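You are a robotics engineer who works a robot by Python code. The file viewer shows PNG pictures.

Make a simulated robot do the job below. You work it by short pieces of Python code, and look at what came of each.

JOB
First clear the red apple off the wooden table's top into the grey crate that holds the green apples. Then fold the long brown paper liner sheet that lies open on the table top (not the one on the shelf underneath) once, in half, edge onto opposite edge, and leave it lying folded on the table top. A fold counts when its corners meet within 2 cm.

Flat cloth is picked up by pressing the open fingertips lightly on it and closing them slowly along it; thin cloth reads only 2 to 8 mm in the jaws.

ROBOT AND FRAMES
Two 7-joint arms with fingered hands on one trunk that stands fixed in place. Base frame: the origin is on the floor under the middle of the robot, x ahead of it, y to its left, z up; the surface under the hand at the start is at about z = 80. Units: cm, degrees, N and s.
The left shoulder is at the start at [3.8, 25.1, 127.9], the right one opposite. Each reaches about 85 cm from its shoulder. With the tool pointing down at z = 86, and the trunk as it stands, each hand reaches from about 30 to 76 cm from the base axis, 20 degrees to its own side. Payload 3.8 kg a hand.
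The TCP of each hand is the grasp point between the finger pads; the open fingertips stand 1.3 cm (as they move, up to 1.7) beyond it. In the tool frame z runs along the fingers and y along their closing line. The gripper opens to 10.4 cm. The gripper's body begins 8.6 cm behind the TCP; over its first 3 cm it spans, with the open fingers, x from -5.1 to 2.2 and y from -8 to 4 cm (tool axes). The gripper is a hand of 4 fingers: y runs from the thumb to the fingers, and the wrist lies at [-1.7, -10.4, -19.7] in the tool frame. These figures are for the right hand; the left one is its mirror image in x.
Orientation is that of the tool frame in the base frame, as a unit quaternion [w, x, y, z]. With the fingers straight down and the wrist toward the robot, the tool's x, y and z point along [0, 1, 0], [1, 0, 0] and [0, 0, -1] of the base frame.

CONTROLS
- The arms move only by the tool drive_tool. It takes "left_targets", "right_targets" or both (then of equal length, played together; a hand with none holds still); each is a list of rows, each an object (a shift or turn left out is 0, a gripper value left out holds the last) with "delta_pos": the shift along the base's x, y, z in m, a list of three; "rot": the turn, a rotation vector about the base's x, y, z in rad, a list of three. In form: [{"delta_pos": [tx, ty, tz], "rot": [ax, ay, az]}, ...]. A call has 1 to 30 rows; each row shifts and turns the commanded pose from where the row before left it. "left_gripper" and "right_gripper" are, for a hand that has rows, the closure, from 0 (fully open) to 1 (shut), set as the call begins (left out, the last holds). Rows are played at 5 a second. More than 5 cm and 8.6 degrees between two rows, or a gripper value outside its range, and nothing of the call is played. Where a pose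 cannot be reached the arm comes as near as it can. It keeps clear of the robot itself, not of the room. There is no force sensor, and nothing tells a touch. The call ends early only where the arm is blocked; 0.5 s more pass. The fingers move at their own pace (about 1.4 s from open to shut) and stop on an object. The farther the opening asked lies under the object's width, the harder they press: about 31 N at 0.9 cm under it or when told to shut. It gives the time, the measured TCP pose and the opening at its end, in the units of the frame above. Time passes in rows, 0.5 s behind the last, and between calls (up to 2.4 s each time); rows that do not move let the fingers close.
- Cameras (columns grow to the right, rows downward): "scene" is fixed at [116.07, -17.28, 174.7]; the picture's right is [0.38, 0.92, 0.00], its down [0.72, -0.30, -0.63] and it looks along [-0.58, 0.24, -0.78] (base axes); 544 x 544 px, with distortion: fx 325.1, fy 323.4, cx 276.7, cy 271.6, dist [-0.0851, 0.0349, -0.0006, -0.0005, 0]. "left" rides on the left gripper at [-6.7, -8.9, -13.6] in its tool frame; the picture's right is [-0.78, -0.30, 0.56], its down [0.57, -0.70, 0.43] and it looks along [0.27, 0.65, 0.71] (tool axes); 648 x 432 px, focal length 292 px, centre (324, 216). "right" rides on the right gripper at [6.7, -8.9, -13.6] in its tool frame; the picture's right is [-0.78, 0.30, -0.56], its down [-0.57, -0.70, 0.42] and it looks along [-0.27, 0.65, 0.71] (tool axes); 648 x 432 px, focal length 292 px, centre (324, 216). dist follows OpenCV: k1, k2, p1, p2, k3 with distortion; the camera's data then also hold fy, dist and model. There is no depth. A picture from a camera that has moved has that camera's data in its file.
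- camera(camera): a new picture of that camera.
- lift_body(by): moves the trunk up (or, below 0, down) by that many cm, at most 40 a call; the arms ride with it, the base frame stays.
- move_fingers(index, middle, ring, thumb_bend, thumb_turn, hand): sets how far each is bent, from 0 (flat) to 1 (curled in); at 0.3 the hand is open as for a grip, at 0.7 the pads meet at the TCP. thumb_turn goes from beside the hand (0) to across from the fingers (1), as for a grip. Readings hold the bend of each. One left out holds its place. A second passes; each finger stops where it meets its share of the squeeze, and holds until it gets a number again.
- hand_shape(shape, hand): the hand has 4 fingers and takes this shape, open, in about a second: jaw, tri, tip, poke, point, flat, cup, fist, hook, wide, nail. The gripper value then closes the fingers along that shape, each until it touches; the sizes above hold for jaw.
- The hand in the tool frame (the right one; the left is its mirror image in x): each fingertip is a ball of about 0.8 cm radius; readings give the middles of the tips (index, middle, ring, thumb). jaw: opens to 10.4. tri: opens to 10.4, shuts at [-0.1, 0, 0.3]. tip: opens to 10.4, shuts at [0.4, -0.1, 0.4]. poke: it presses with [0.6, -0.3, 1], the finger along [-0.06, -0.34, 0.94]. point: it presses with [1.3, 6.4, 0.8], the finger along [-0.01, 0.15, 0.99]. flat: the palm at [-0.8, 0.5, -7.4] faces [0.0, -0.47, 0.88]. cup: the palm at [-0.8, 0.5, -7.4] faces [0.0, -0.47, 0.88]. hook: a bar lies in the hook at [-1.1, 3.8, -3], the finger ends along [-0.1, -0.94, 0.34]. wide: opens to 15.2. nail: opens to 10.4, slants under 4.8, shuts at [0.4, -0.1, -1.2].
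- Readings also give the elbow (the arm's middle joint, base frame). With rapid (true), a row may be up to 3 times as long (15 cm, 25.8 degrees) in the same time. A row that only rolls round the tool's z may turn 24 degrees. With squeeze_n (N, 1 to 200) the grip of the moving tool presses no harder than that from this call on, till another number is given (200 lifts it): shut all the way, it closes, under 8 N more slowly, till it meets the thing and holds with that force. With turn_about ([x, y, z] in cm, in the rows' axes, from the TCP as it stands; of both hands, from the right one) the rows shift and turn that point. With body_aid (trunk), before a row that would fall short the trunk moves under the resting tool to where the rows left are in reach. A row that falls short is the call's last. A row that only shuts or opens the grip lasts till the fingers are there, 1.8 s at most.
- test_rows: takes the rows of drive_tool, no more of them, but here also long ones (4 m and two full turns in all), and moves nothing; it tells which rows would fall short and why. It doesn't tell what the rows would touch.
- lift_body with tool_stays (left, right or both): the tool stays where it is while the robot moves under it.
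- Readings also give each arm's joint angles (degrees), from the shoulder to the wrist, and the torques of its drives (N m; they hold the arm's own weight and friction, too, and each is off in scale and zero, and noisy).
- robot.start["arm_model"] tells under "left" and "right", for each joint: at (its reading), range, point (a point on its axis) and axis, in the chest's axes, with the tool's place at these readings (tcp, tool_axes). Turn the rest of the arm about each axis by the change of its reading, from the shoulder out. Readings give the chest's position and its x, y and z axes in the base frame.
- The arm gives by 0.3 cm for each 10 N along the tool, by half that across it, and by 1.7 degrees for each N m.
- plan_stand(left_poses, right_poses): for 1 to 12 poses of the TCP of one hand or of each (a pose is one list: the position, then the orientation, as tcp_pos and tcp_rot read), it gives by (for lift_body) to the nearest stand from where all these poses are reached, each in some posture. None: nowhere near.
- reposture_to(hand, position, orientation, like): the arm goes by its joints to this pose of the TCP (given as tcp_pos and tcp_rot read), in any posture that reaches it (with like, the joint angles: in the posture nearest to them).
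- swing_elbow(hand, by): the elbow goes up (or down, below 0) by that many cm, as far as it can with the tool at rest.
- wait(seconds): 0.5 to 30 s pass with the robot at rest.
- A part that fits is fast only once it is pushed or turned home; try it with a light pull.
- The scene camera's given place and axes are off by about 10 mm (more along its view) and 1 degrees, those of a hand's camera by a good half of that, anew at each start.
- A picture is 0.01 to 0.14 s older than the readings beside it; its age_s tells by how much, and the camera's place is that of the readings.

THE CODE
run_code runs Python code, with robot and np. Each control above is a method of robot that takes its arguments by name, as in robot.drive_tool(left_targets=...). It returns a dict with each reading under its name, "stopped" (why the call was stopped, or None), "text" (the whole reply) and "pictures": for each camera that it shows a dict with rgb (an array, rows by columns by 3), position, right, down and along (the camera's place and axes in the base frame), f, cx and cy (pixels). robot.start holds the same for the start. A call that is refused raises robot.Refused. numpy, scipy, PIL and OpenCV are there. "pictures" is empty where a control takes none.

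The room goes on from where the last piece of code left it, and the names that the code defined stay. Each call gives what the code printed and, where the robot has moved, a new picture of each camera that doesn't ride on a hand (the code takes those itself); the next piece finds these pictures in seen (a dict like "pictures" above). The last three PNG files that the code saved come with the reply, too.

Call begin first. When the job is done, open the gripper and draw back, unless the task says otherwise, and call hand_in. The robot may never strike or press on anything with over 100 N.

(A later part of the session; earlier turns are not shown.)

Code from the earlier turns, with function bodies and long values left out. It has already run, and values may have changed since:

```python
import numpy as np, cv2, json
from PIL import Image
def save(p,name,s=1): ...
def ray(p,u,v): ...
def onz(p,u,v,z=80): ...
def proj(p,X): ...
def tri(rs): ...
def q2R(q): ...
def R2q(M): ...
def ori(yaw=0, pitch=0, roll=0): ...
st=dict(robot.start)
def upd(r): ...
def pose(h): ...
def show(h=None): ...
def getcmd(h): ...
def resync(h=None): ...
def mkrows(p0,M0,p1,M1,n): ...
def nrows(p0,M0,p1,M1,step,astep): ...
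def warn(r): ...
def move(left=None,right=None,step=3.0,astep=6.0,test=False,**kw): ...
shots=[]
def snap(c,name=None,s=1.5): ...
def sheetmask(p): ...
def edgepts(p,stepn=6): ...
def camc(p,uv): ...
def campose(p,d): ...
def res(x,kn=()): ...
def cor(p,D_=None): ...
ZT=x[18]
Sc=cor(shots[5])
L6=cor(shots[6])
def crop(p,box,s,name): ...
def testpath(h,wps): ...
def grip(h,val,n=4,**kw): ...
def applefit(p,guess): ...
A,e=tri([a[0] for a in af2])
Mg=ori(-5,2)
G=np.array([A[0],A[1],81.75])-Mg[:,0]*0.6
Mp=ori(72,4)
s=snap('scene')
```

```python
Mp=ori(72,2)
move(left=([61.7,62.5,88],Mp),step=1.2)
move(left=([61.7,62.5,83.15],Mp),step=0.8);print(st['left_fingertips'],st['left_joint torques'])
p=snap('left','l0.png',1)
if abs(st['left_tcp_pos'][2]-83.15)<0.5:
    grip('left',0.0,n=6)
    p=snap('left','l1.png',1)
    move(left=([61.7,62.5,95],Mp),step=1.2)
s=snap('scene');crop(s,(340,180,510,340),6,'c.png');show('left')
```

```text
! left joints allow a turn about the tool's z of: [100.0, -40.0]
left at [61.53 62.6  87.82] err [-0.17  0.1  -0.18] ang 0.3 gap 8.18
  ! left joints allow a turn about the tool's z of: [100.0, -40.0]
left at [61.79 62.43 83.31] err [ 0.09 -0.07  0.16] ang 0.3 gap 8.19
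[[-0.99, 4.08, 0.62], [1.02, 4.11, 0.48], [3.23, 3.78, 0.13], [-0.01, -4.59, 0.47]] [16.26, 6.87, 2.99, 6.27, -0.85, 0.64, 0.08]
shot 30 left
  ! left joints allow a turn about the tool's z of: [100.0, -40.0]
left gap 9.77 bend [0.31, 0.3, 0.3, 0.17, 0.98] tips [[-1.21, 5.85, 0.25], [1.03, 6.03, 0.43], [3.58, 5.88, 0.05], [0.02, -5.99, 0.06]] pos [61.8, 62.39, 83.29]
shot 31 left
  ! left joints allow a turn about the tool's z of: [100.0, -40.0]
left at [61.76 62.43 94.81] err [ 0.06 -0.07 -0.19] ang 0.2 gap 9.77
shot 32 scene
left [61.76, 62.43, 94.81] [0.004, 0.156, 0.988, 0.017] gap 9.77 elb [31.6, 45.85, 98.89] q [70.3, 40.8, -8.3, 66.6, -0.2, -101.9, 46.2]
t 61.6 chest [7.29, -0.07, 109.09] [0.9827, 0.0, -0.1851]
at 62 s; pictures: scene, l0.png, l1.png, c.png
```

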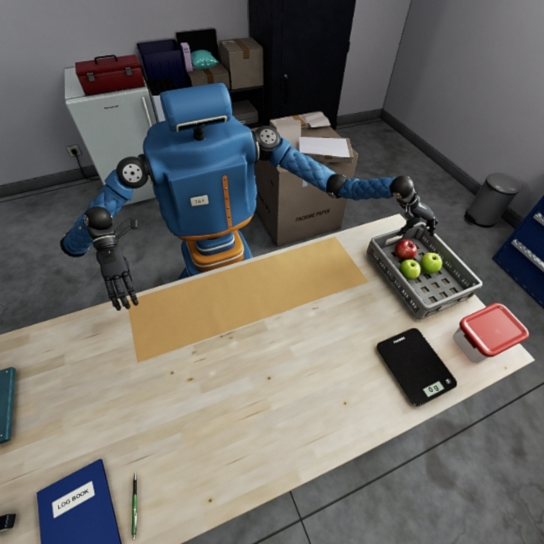

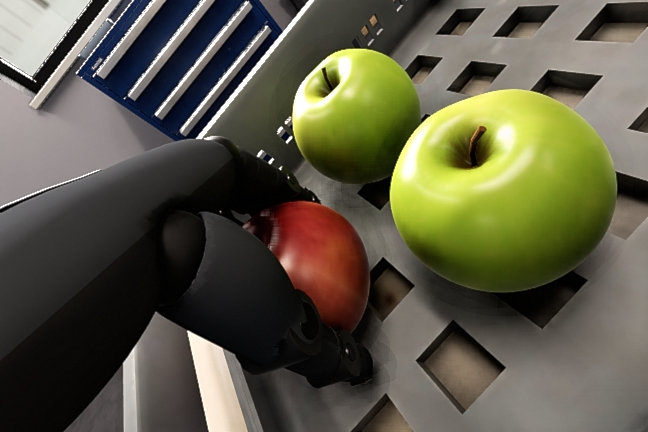

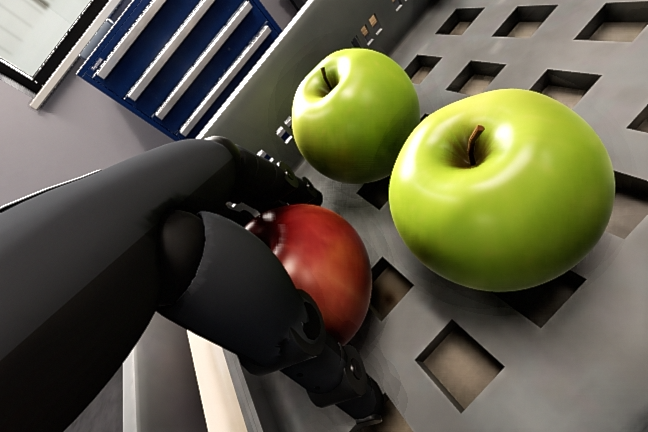

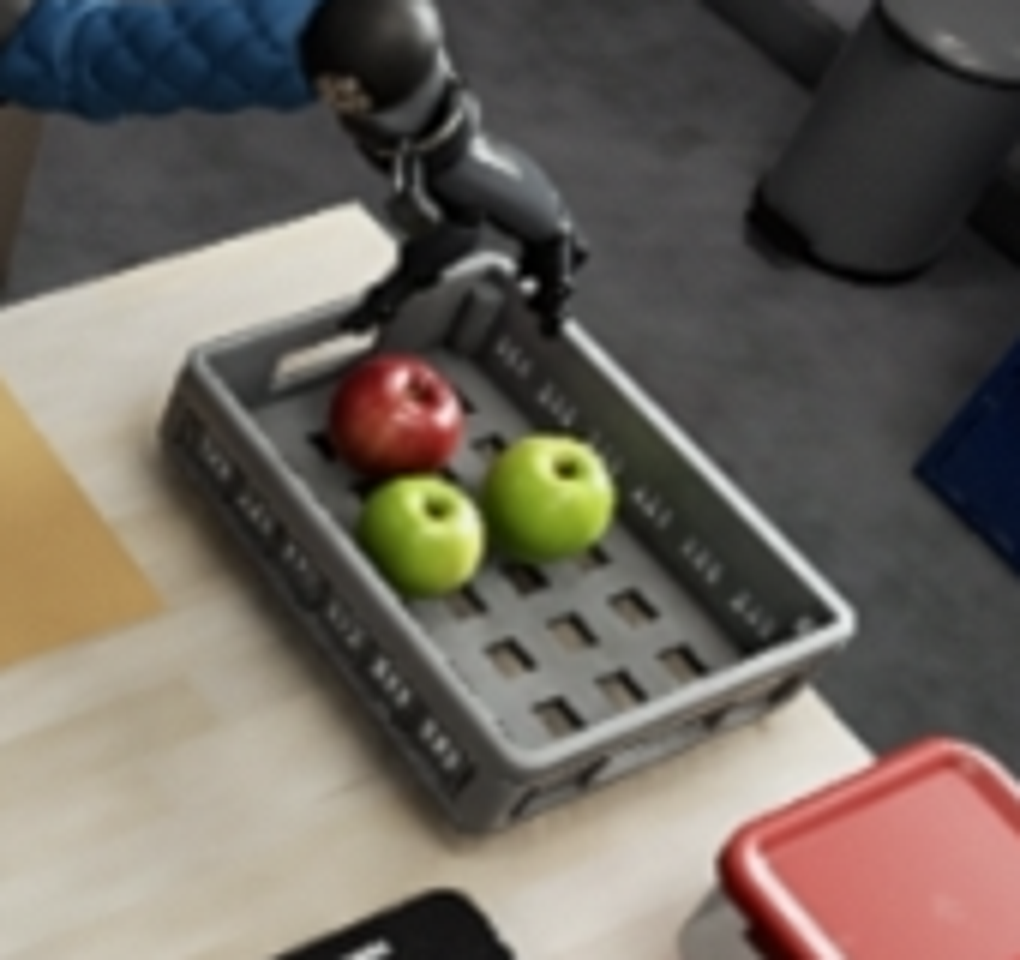

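```python
move(left=([60,48,100],ori(35,12)))
move(left=([55,40,99],ori(0,15)))
r=upd(robot.hand_shape(shape='jaw',hand='left'));print(st['left_finger_gap'],st['left_bend'],st['left_fingertips'])
for uv in [(28,735),(20,880),(203,917)]: print(onz(Sc,uv[0]/2,uv[1]/2,82))
testpath('right',[([53,-38,92],ori(90,0)),([53,-38,81],ori(90,0)),([53,-20,100],ori(90,0)),([53,0,105],ori(90,0)),([53,20,95],ori(90,0)),([53,25,83],ori(90,0)),([53,30,83],ori(90,0)),([53,35,83],ori(90,0)),([53,40,83],ori(90,0))])
testpath('right',[([53,-38,92],ori(90,0)),([53,-52,81],ori(90,0)),([53,-58,81],ori(90,0)),([53,-58,85],ori(90,30))])
```

```text
! left joints allow a turn about the tool's z of: [140.0, -20.0]
left at [ 60.03  48.12 100.14] err [0.03 0.12 0.14] ang 0.5 gap 9.77
  ! left joints allow a turn about the tool's z of: [200.0, -130.0]
left at [54.95 39.98 98.95] err [-0.05 -0.02 -0.05] ang 0.4 gap 9.77
9.77 [0.31, 0.3, 0.3, 0.17, 0.98] [[-1.21, 5.85, 0.25], [1.03, 6.03, 0.43], [3.58, 5.88, 0.05], [0.02, -5.99, 0.06]]
[ 54.51 -75.78  82.  ]
[ 76.37 -75.46  82.  ]
[ 90.08 -53.09  82.  ]
right hand would fall short: row 7, 8, 9 (row 7: joint 2 at its end (1 is at the shoulder); short by 4.9 cm and 0.0 degrees; no clear posture reaches the last pose from here; with body_aid the robot looks for a place from which the rows are in reach)
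right fingertips at the last pose, as now bent (base frame): [[51.8, 46.0, 82.7], [54.1, 46.1, 82.6], [56.5, 46.1, 83.0], [52.9, 34.1, 82.9]]
right hand would fall short: row 3, 4 (row 3: the arm is stretched; short by 1.5 cm and 0.0 degrees; no clear posture reaches the last pose from here; with body_aid the robot looks for a place from which the rows are in reach)
right fingertips at the last pose, as now bent (base frame): [[51.8, -52.6, 87.7], [54.1, -52.5, 87.7], [56.5, -52.7, 88.0], [52.9, -63.0, 81.9]]
at 69 s; pictures: scene
```

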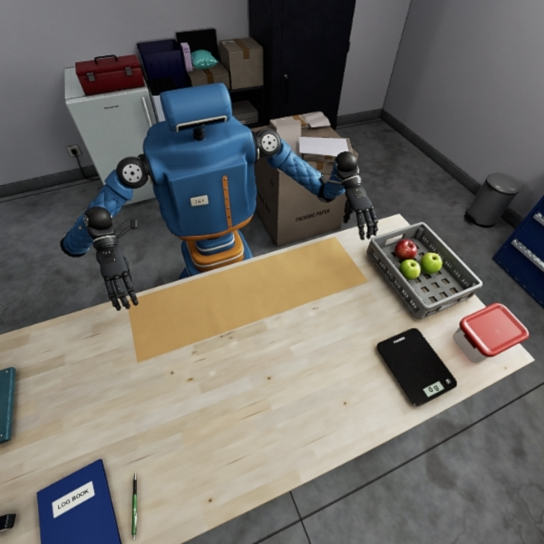

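```python
snap('left','l.png',1)
Mr=ori(90,1)
move(right=([53.5,-33,90],Mr))
move(right=([53.5,-33,82.4],Mr),step=1.5)
def step(h,d,rot=(0,0,0),n=1,**kw):
    r=upd(robot.drive_tool(**{h+'_targets':[{'delta_pos':[float(v)/100/n for v in d],'rot':[float(v)/n for v in rot]}]*n},**kw))
    if 'reach' in r['text'] or r.get('stopped'): warn(r)
    return r
def tipsw(h):
    p,M=pose(h);return p+np.array(st[h+'_fingertips'])@M.T
def rep(h): print(np.array(st[h+'_tcp_pos']),'tipz',tipsw(h)[:,2],'gap',st[h+'_finger_gap'],'bend',st[h+'_bend'],'tq',st[h+'_joint torques'])
rep('right')
for i in range(6):
    step('right',[0,0,-0.2]);rep('right')
snap('right','r.png',1.5);
```

```text
shot 33 left
  ! right joints allow a turn about the tool's z of: [220.0, -110.0]
right at [ 53.44 -32.83  90.  ] err [-0.06  0.17  0.  ] ang 0.5 gap 10.36
  ! right joints allow a turn about the tool's z of: [210.0, -120.0]
right at [ 53.3  -33.01  82.25] err [-0.2  -0.01 -0.15] ang 0.4 gap 10.36
[ 53.3  -33.01  82.25] tipz [81.97 81.91 82.32 82.11] gap 10.36 bend [0.3, 0.3, 0.3, 0.3, 0.98] tq [19.43, 6.02, 5.59, 2.3, 0.78, 0.35, 0.09]
[ 53.39 -33.05  82.1 ] tipz [81.82 81.75 82.16 81.96] gap 10.36 bend [0.3, 0.3, 0.3, 0.3, 0.98] tq [19.3, 6.55, 5.34, 2.5, 0.7, 0.37, 0.09]
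[ 53.42 -32.95  82.01] tipz [81.73 81.66 82.07 81.87] gap 10.36 bend [0.3, 0.3, 0.3, 0.3, 0.98] tq [19.08, 5.78, 5.24, 2.28, 0.64, 0.44, 0.06]
[ 53.29 -33.    81.67] tipz [81.39 81.32 81.73 81.53] gap 10.36 bend [0.3, 0.3, 0.3, 0.3, 0.98] tq [19.59, 6.68, 5.45, 2.16, 0.82, 0.4, 0.1]
[ 53.42 -32.97  81.5 ] tipz [81.22 81.16 81.57 81.36] gap 10.36 bend [0.3, 0.3, 0.3, 0.3, 0.98] tq [19.4, 5.77, 5.0, 2.44, 0.71, 0.32, 0.07]
[ 53.37 -32.92  81.38] tipz [81.1  81.03 81.44 81.24] gap 10.36 bend [0.3, 0.3, 0.3, 0.3, 0.98] tq [19.03, 6.68, 5.43, 2.66, 0.77, 0.29, 0.07]
[ 53.56 -33.01  81.18] tipz [80.9  80.84 81.25 81.04] gap 10.36 bend [0.3, 0.3, 0.3, 0.3, 0.98] tq [18.55, 6.48, 5.1, 2.4, 0.71, 0.28, 0.04]
shot 34 right
at 81 s; pictures: scene, l.png, r.png
```

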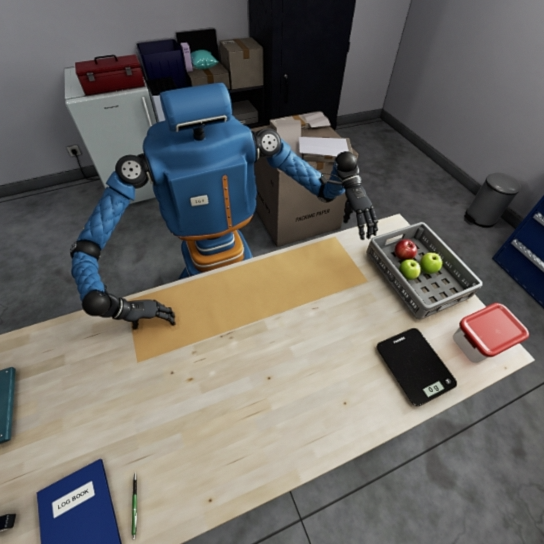

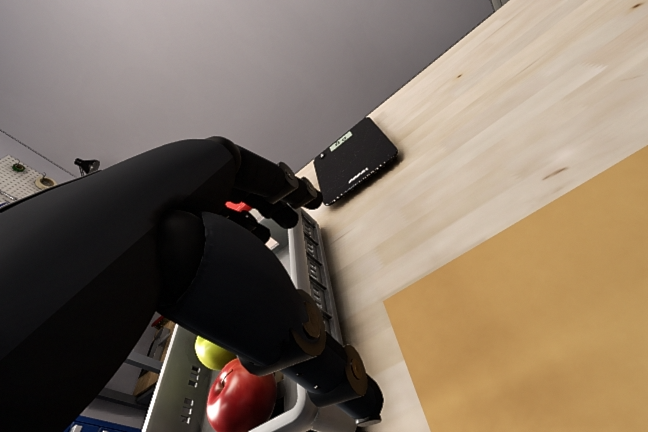

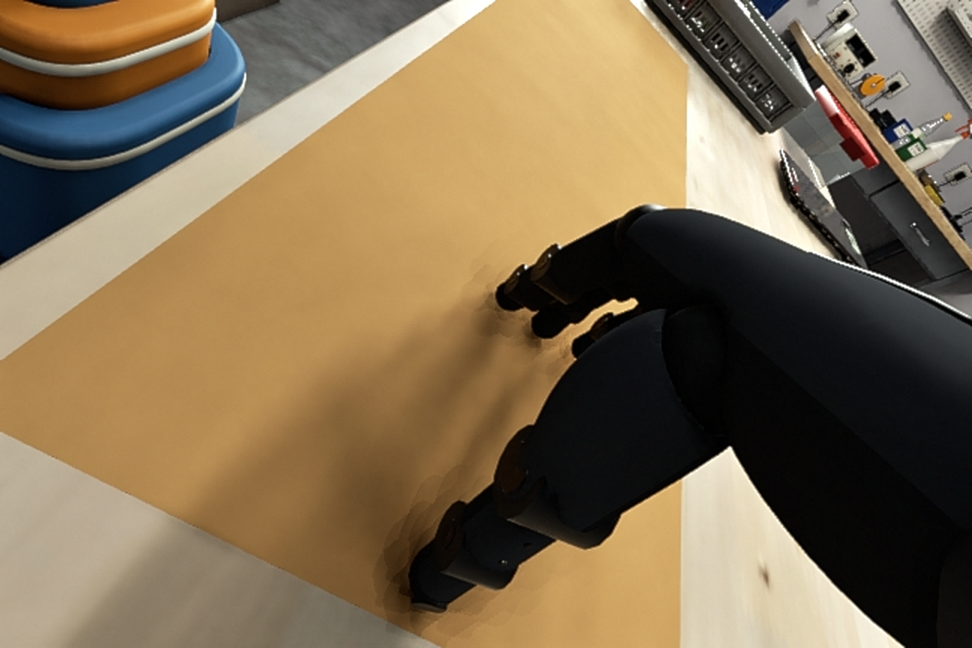

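```python
for i in range(4):
    step('right',[0,0,-0.12]);rep('right');print(st['right_fingertips'])
    if st['right_joint torques'][0]<17: break
snap('right','r.png',1.5);
```

```text
[ 53.55 -33.01  81.16] tipz [80.89 80.76 81.24 81.01] gap 10.34 bend [0.3, 0.3, 0.3, 0.3, 0.98] tq [17.69, 5.71, 4.84, 2.11, 0.5, 0.31, 0.09]
[[1.19, 5.91, 0.35], [-1.15, 5.91, 0.49], [-3.48, 6.05, 0.02], [0.0, -5.99, 0.07]]
[ 53.55 -33.06  81.18] tipz [80.93 80.9  81.28 81.  ] gap 10.39 bend [0.3, 0.3, 0.3, 0.3, 0.98] tq [16.85, 6.11, 4.23, 1.9, 0.28, 0.28, 0.08]
[[1.19, 5.91, 0.35], [-1.05, 5.98, 0.39], [-3.48, 6.05, 0.02], [0.0, -5.99, 0.07]]
shot 35 right
at 84 s; pictures: scene, r.png
```

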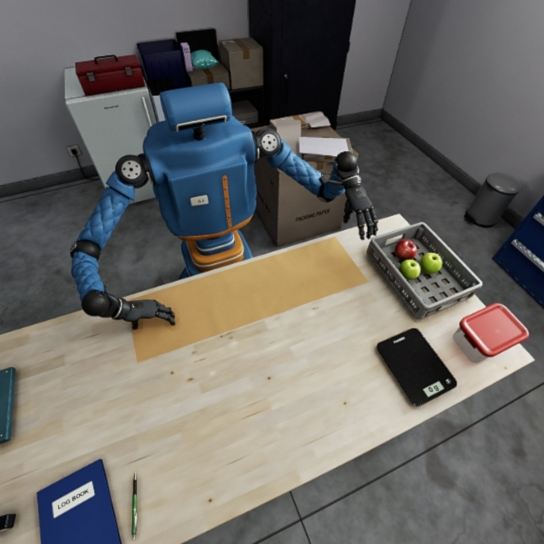

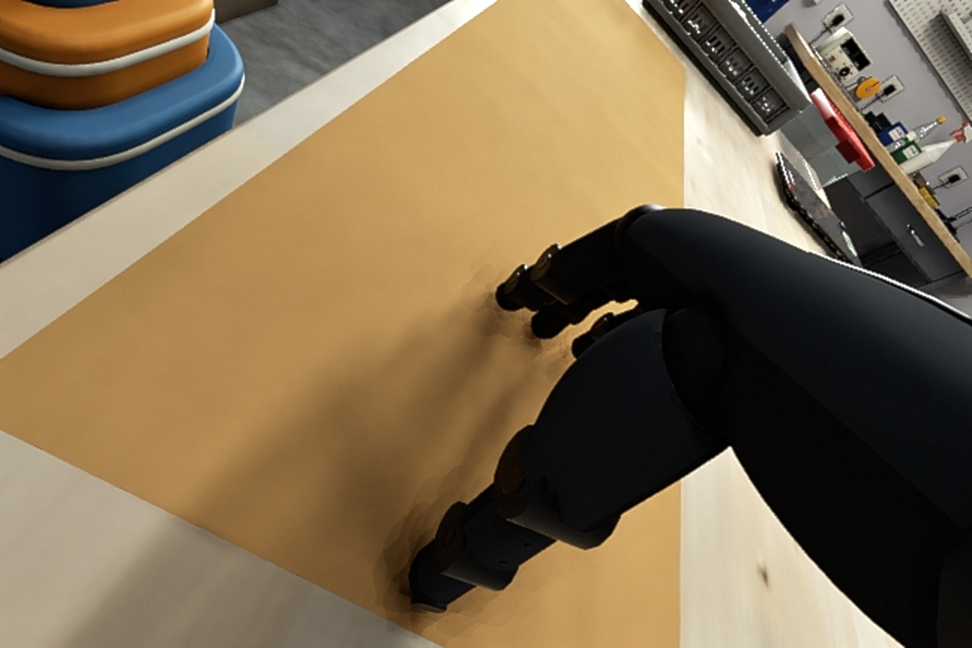

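```python
def topview(p,name=None,z=None,x0=30,x1=85,y0=-75,y1=55,s=9):
    q=cor(p);z=ZT if z is None else z
    ys=np.arange(y0,y1,1/s);xs=np.arange(x0,x1,1/s);Y,X=np.meshgrid(ys,xs)
    Pw=np.stack([X,Y,np.full_like(X,z)],-1)-q['position'];c=np.stack([Pw@q['right'],Pw@q['down'],Pw@q['along']],-1)
    a=c[...,0]/c[...,2];b=c[...,1]/c[...,2]
    if q.get('dist') is not None:
        k1,k2,p1,p2,k3=q['dist'];r2=a*a+b*b;f=1+k1*r2+k2*r2*r2;a,b=a*f+2*p1*a*b+p2*(r2+2*a*a),b*f+p1*(r2+2*b*b)+2*p2*a*b
    u=q['cx']+q['f']*a-.5;v=q['cy']+q.get('fy',q['f'])*b-.5;u[c[...,2]<=0]=-10
    im=cv2.remap(p['rgb'],u.astype(np.float32),v.astype(np.float32),cv2.INTER_CUBIC)
    for yy in range(int(np.ceil(y0/10))*10,int(y1),10):
        cv2.line(im,(int((yy-y0)*s),0),(int((yy-y0)*s),8),(0,0,255),1);cv2.putText(im,str(yy),(int((yy-y0)*s)-10,22),0,0.45,(0,0,255),1)
    for xx in range(int(np.ceil(x0/10))*10,int(x1),10):
        cv2.line(im,(0,int((xx-x0)*s)),(8,int((xx-x0)*s)),(0,0,255),1);cv2.putText(im,str(xx),(10,int((xx-x0)*s)+4),0,0.45,(0,0,255),1)
    if name: Image.fromarray(im).save(name)
    return im
step('right',[0,-3,0],n=6);rep('right')
snap('right','r.png',1.5);s=snap('scene');topview(s,'t.png');
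```

```text
[ 53.36 -35.83  81.09] tipz [80.86 80.77 81.2  80.9 ] gap 10.31 bend [0.3, 0.31, 0.3, 0.29, 0.98] tq [16.41, 7.99, 4.34, 1.81, 0.12, 0.15, 0.08]
shot 36 right
shot 37 scene
at 88 s; pictures: scene, r.png, t.png
```

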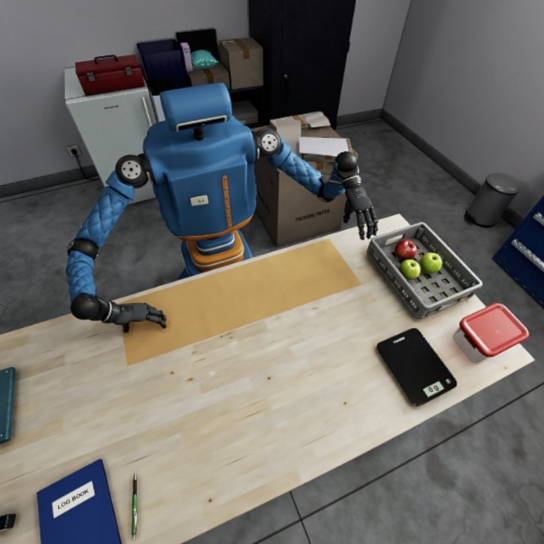

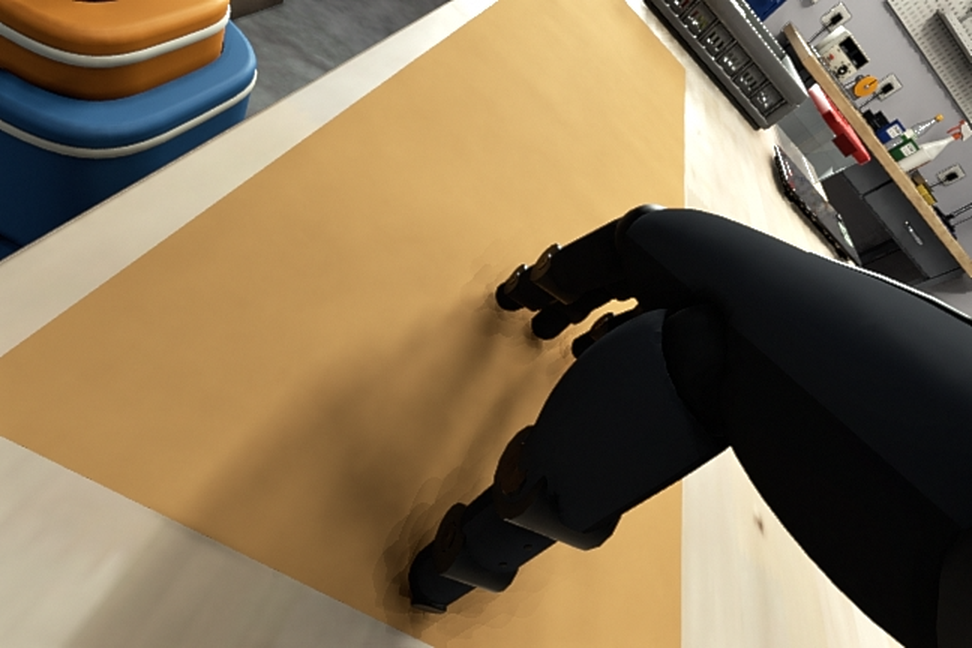

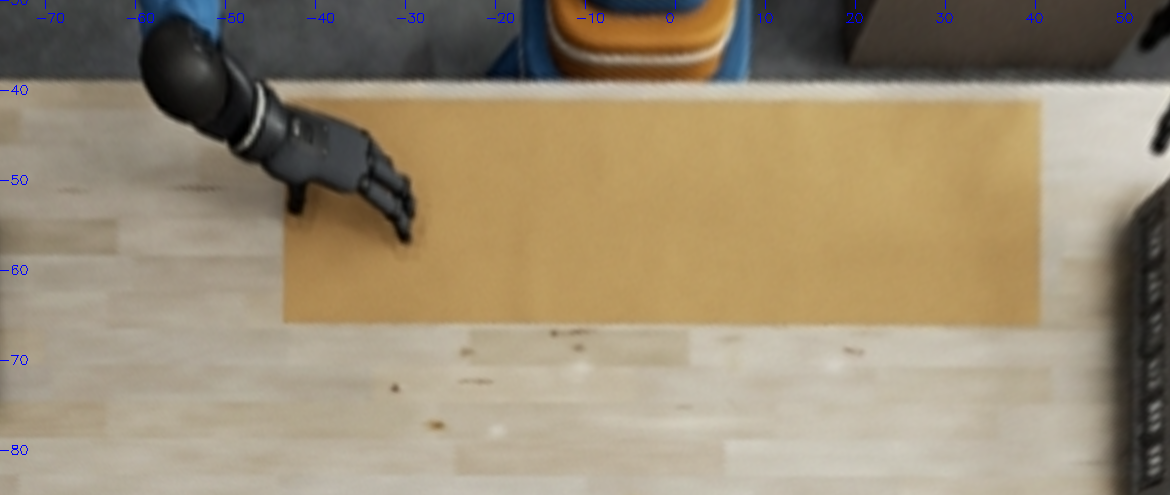

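```python
step('right',[0,-10,0],n=12);rep('right')
for g in (0.08,0.16,0.24):
    upd(robot.drive_tool(right_targets=[{}]*2,right_gripper=g));rep('right');print(st['right_fingertips'])
snap('right','r.png',1.5);s=snap('scene');topview(s,'t.png');crop(s,(60,270,220,400),6,'c.png')
```

```text
[ 53.5  -45.8   81.06] tipz [80.82 80.81 81.17 80.87] gap 10.38 bend [0.3, 0.3, 0.3, 0.29, 0.98] tq [17.2, 7.81, 3.5, 1.56, -0.25, 0.07, 0.08]
[ 53.43 -45.85  81.33] tipz [80.82 80.95 81.36 80.86] gap 8.72 bend [0.39, 0.38, 0.4, 0.37, 1.0] tq [13.31, 7.17, 2.97, 0.98, -0.17, 0.15, 0.0]
[[1.13, 4.71, 0.52], [-1.12, 4.93, 0.4], [-3.41, 4.57, 0.0], [-0.05, -4.13, 0.45]]
[ 53.53 -45.97  81.27] tipz [80.94 81.01 81.4  80.83] gap 8.49 bend [0.37, 0.37, 0.37, 0.38, 0.98] tq [15.72, 6.25, 3.83, 1.8, 0.31, 0.09, 0.06]
[[1.01, 5.16, 0.4], [-1.05, 5.14, 0.34], [-3.35, 5.09, -0.05], [-0.02, -5.32, 0.37]]
[ 53.52 -45.92  81.24] tipz [80.92 80.94 81.31 81.15] gap 3.51 bend [0.62, 0.57, 0.53, 0.6, 1.0] tq [16.4, 7.46, 4.03, 1.7, 0.23, 0.26, 0.06]
[[0.85, 1.96, 0.35], [-1.07, 2.52, 0.34], [-3.17, 2.97, -0.02], [0.09, -1.68, 0.07]]
shot 38 right
shot 39 scene
at 97 s; pictures: scene, r.png, t.png, c.png
```

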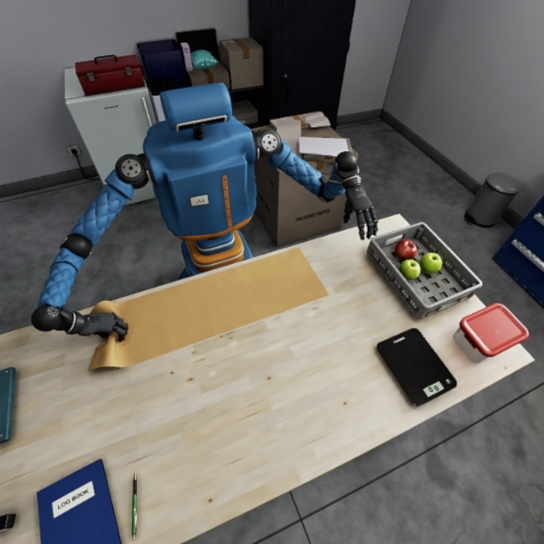

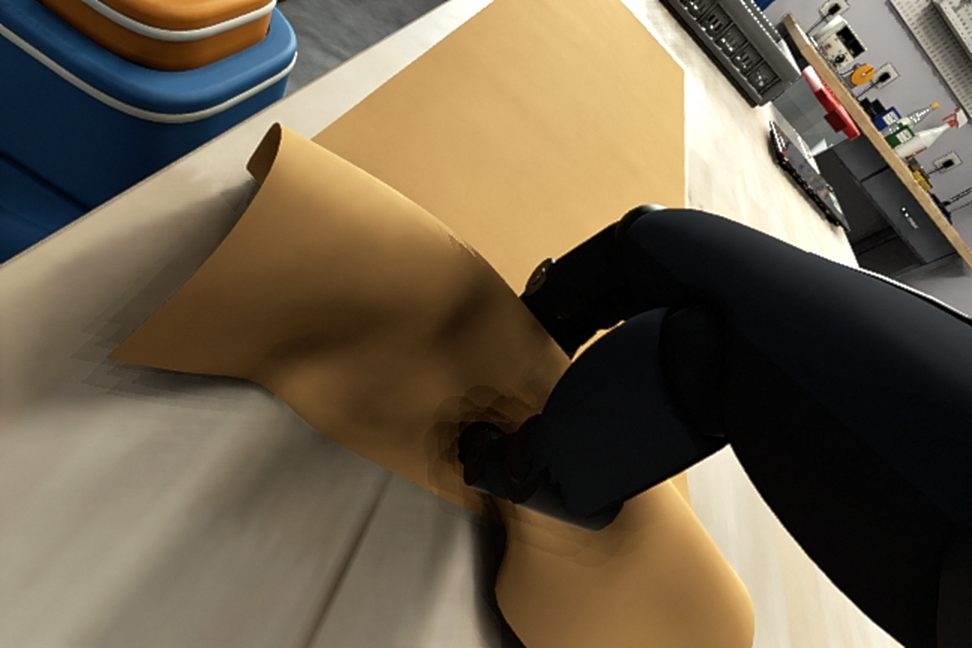

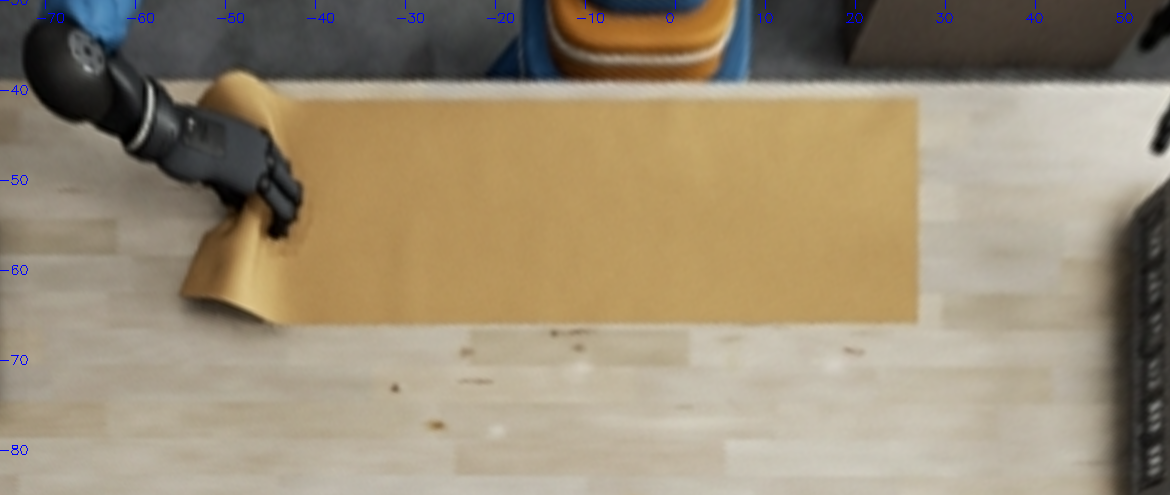

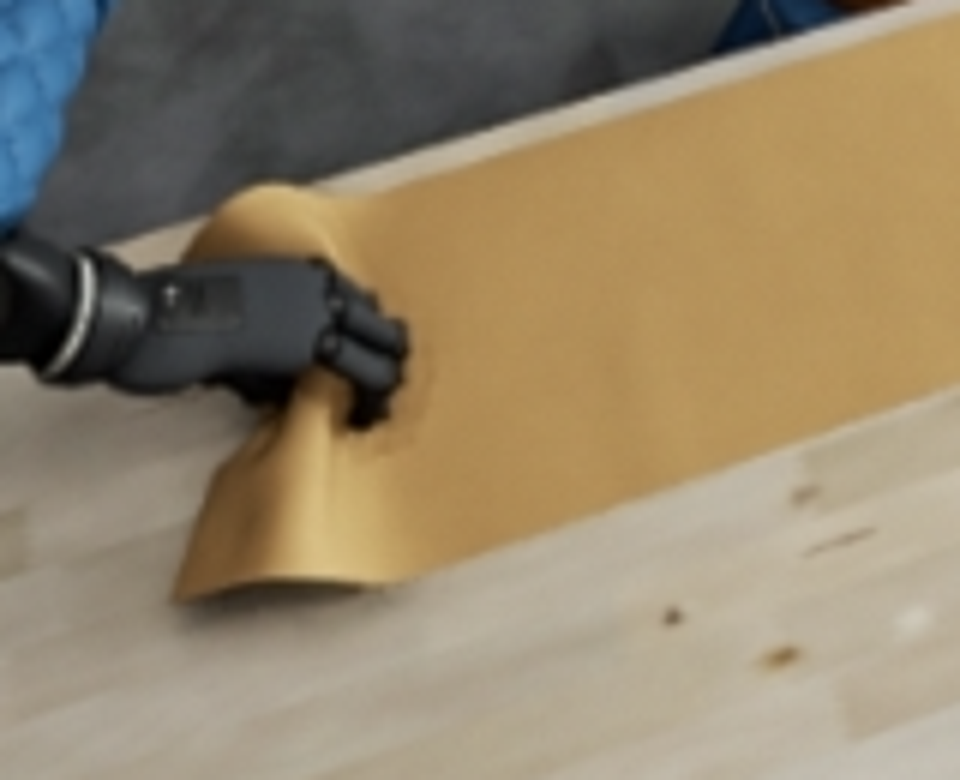

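```python
upd(robot.wait(seconds=1));rep('right');print(st['right_fingertips'])
snap('right','r.png',1.5);s=snap('scene');crop(s,(60,270,220,400),6,'c.png')
```

```text
[ 53.47 -46.02  81.27] tipz [80.92 80.99 81.12 81.12] gap 2.82 bend [0.61, 0.6, 0.64, 0.6, 1.0] tq [15.93, 7.64, 3.54, 1.35, -0.06, 0.17, 0.02]
[[0.91, 1.98, 0.38], [-1.11, 2.21, 0.31], [-3.09, 1.59, 0.18], [0.12, -1.8, 0.12]]
shot 40 right
shot 41 scene
at 101 s; pictures: scene, r.png, c.png
```

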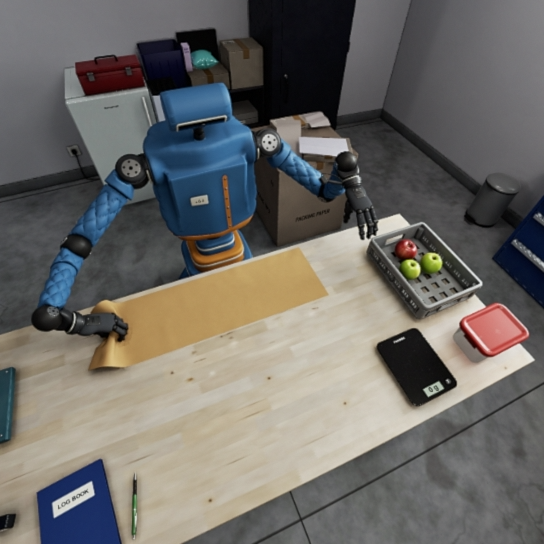

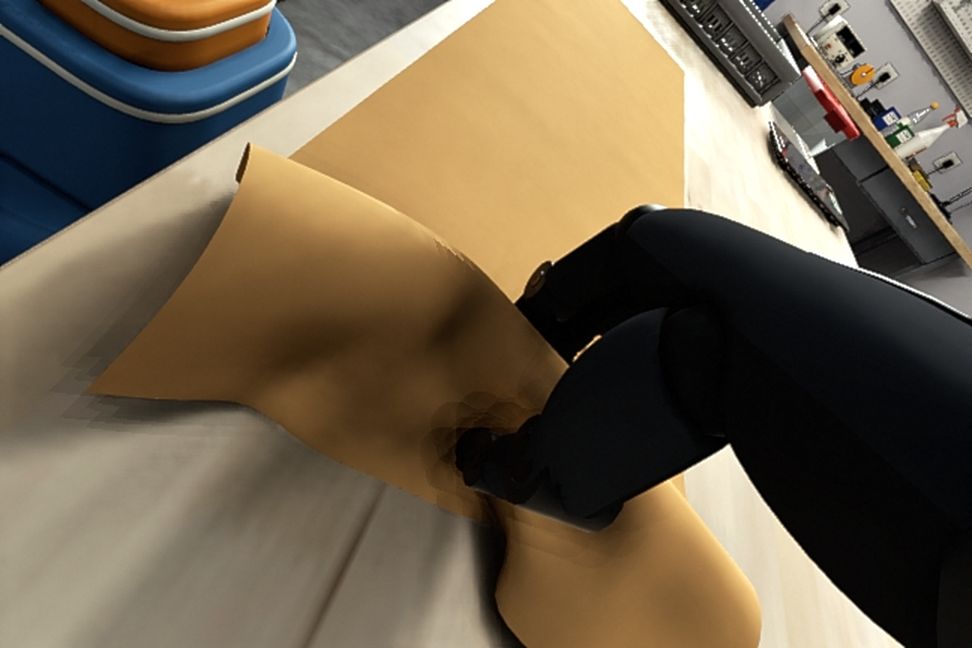

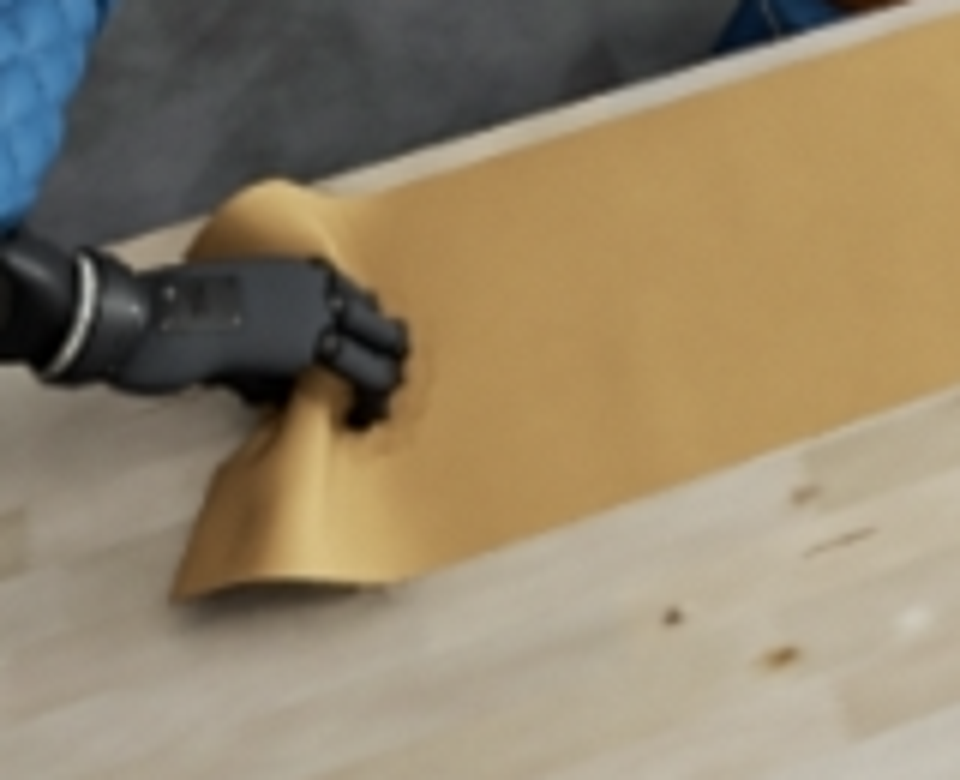

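```python
step('right',[0,0,0.6],n=1,right_gripper=0.0)
step('right',[0,0,3],n=5);rep('right');print(st['right_fingertips'])
snap('right','r.png',1.5);s=snap('scene');crop(s,(60,270,220,400),6,'c.png');topview(s,'t.png');
```

```text
[ 53.45 -46.12  84.63] tipz [84.38 84.32 84.63 84.45] gap 10.3 bend [0.32, 0.3, 0.3, 0.3, 0.97] tq [19.5, 7.64, 4.78, 2.52, 0.81, 0.21, 0.1]
[[1.17, 5.5, 0.34], [-1.09, 5.96, 0.4], [-3.49, 5.94, 0.09], [0.02, -6.11, 0.08]]
shot 42 right
shot 43 scene
at 106 s; pictures: scene, r.png, c.png, t.png
```

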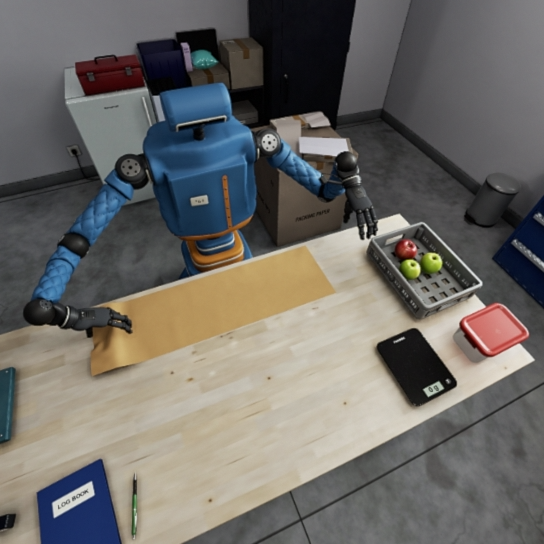

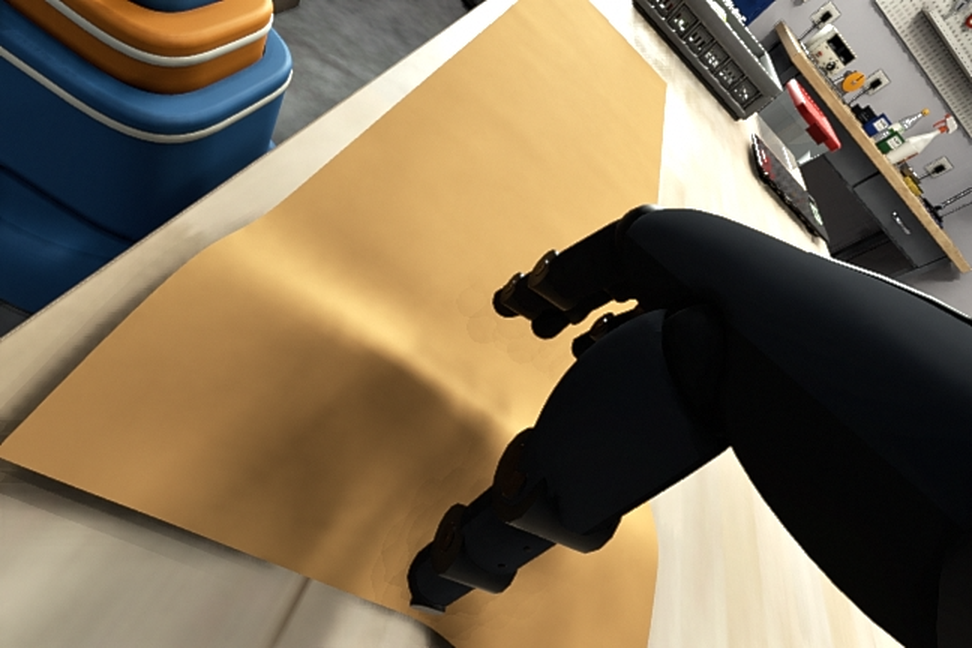

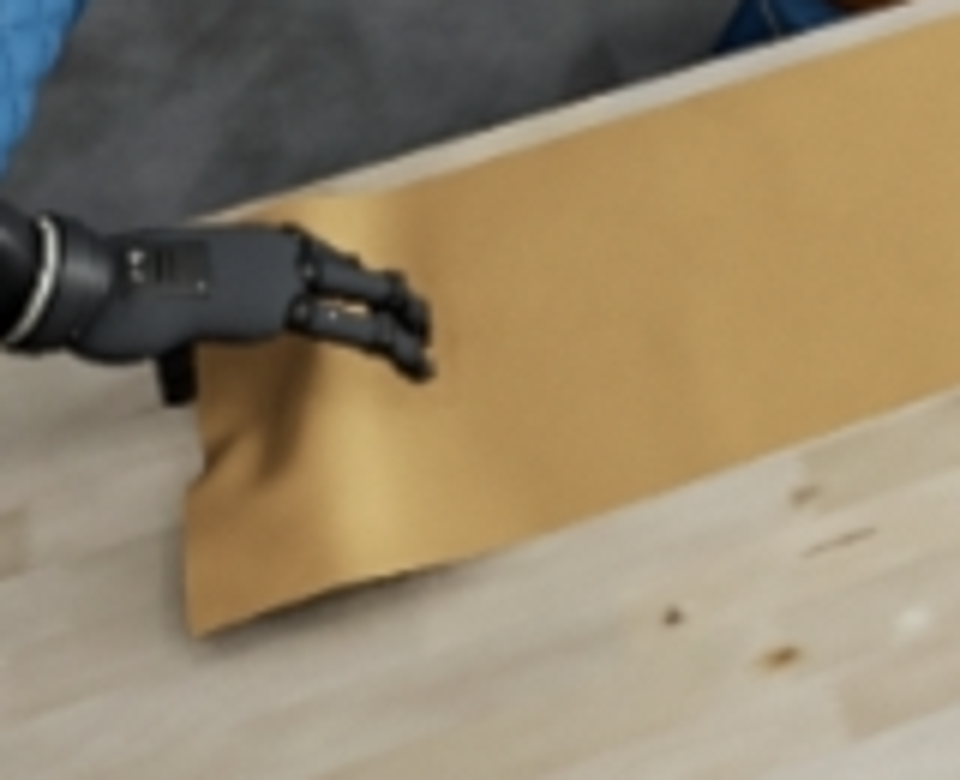

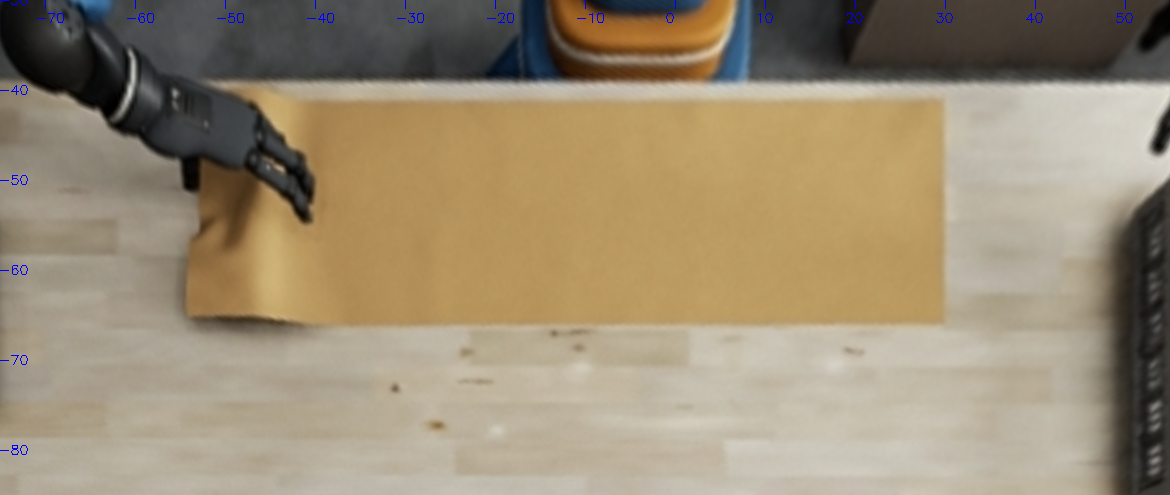

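```python
move(right=([53.5,-50,90],ori(90,5)))
upd(robot.wait(seconds=3))
snap('right','r0.png',1.5)
move(right=([44,-54,88],ori(50,15)))
snap('right','r.png',1.5);s=snap('scene');crop(s,(60,270,220,400),6,'c.png');show('right')
```

```text
! right joints allow a turn about the tool's z of: [270.0, -10.0]
right at [ 53.45 -49.87  90.03] err [-0.05  0.13  0.03] ang 0.2 gap 10.3
shot 44 right
  ! right joints allow a turn about the tool's z of: [90.0, -120.0]
right at [ 44.07 -54.    87.8 ] err [ 0.07  0.   -0.2 ] ang 0.3 gap 10.3
shot 45 right
shot 46 scene
right [44.07, -54.0, 87.8] [0.045, 0.337, 0.933, 0.122] gap 10.3 elb [9.01, -56.79, 114.92] q [28.8, 104.4, -42.9, 86.1, 164.7, -57.0, -94.2]
t 114.8 chest [7.24, -0.2, 108.72] [0.9824, 0.0, -0.1869]
at 116 s; pictures: scene, r0.png, r.png, c.png
```

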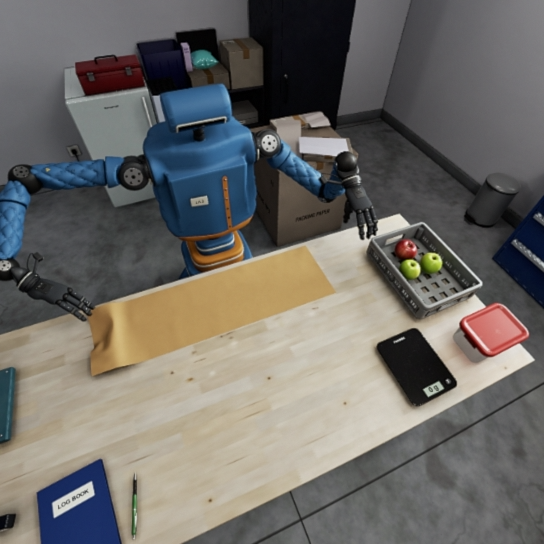

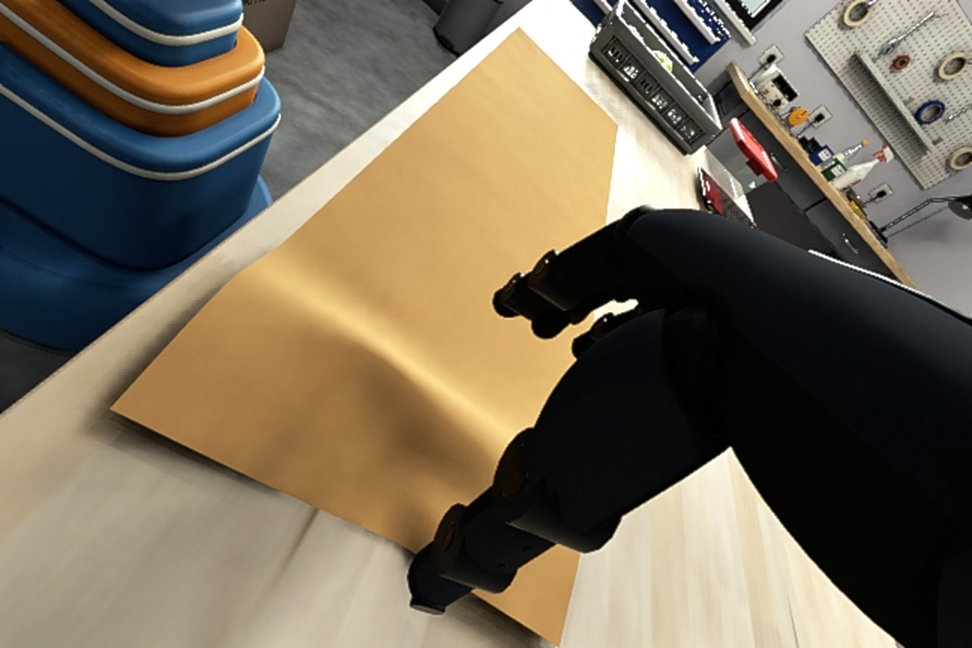

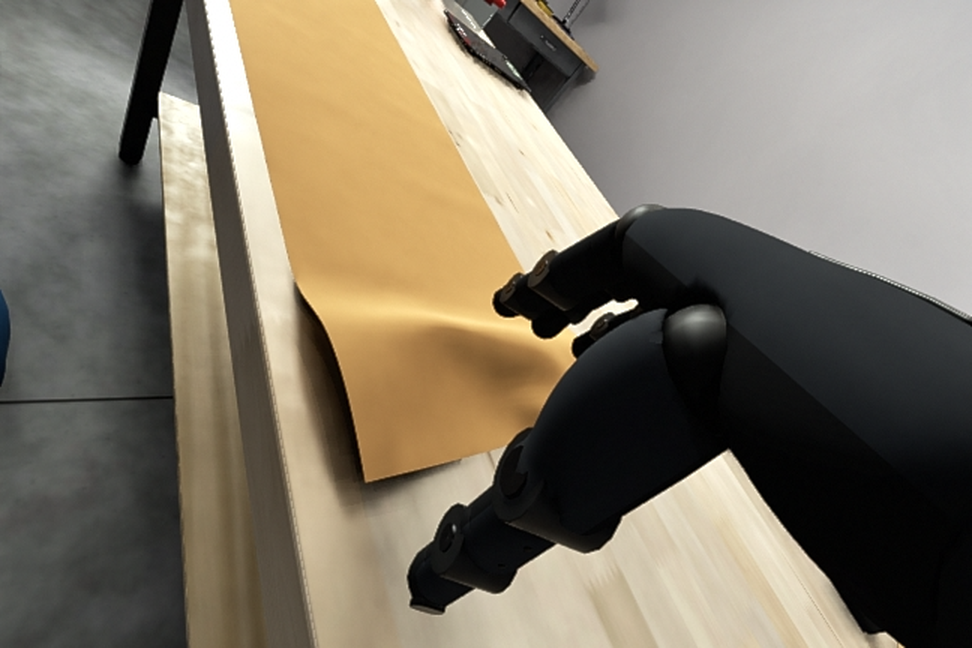

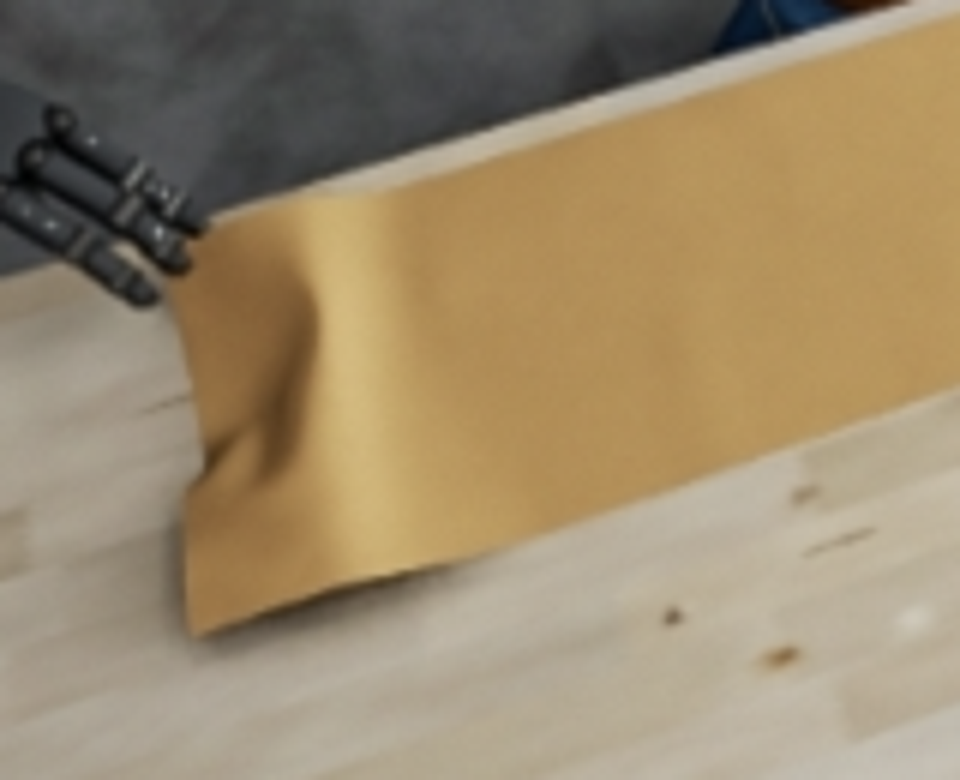

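```python
Q44,Q45,Q42,Q46=[cor(shots[i]) for i in (44,45,42,46)]
print('near',tri([ray(Q44,110/1.5,409/1.5),ray(Q45,365/1.5,483/1.5)]))
print('far',tri([ray(Q44,558/1.5,647/1.5),ray(Q46,60+193/6,270+638/6)]))
print('left corners',onz(Q44,520/1.5,28/1.5,ZT),onz(Q44,618/1.5,125/1.5,ZT))
# go back along the way, to the better posture, and look at the far half of the edge
move(right=([53.5,-50,90],ori(90,5)));show('right')
r=upd(robot.swing_elbow(hand='right',by=-15));warn(r);show('right')
```

```text
near (array([ 41.67, -53.94,  81.12]), [0.05, 0.05])
far (array([ 65.7 , -53.93,  80.88]), [0.07, 0.07])
left corners [41.45 29.16 79.92] [65.96 29.82 79.92]
  ! right joints allow a turn about the tool's z of: [270.0, -10.0]
right at [ 53.58 -49.91  90.06] err [0.08 0.09 0.06] ang 0.5 gap 10.3
right [53.58, -49.91, 90.06] [-0.004, 0.001, 0.999, 0.045] gap 10.3 elb [28.02, -50.43, 102.73] q [76.0, 54.8, -33.8, 48.2, 98.7, -113.6, -92.8]
t 119.4 chest [7.27, -0.17, 108.95] [0.9827, -0.0001, -0.1854]
  ! right hand out of reach, approached as far as the arm can: row 1
right [53.55, -50.0, 90.15] [-0.001, 0.004, 0.999, 0.045] gap 10.3 elb [28.35, -50.42, 102.45] q [75.3, 54.2, -30.9, 48.2, 96.7, -114.5, -92.6]
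t 120.1 chest [7.37, -0.05, 108.95] [0.9825, 0.0001, -0.1862]
at 120 s; pictures: scene
```

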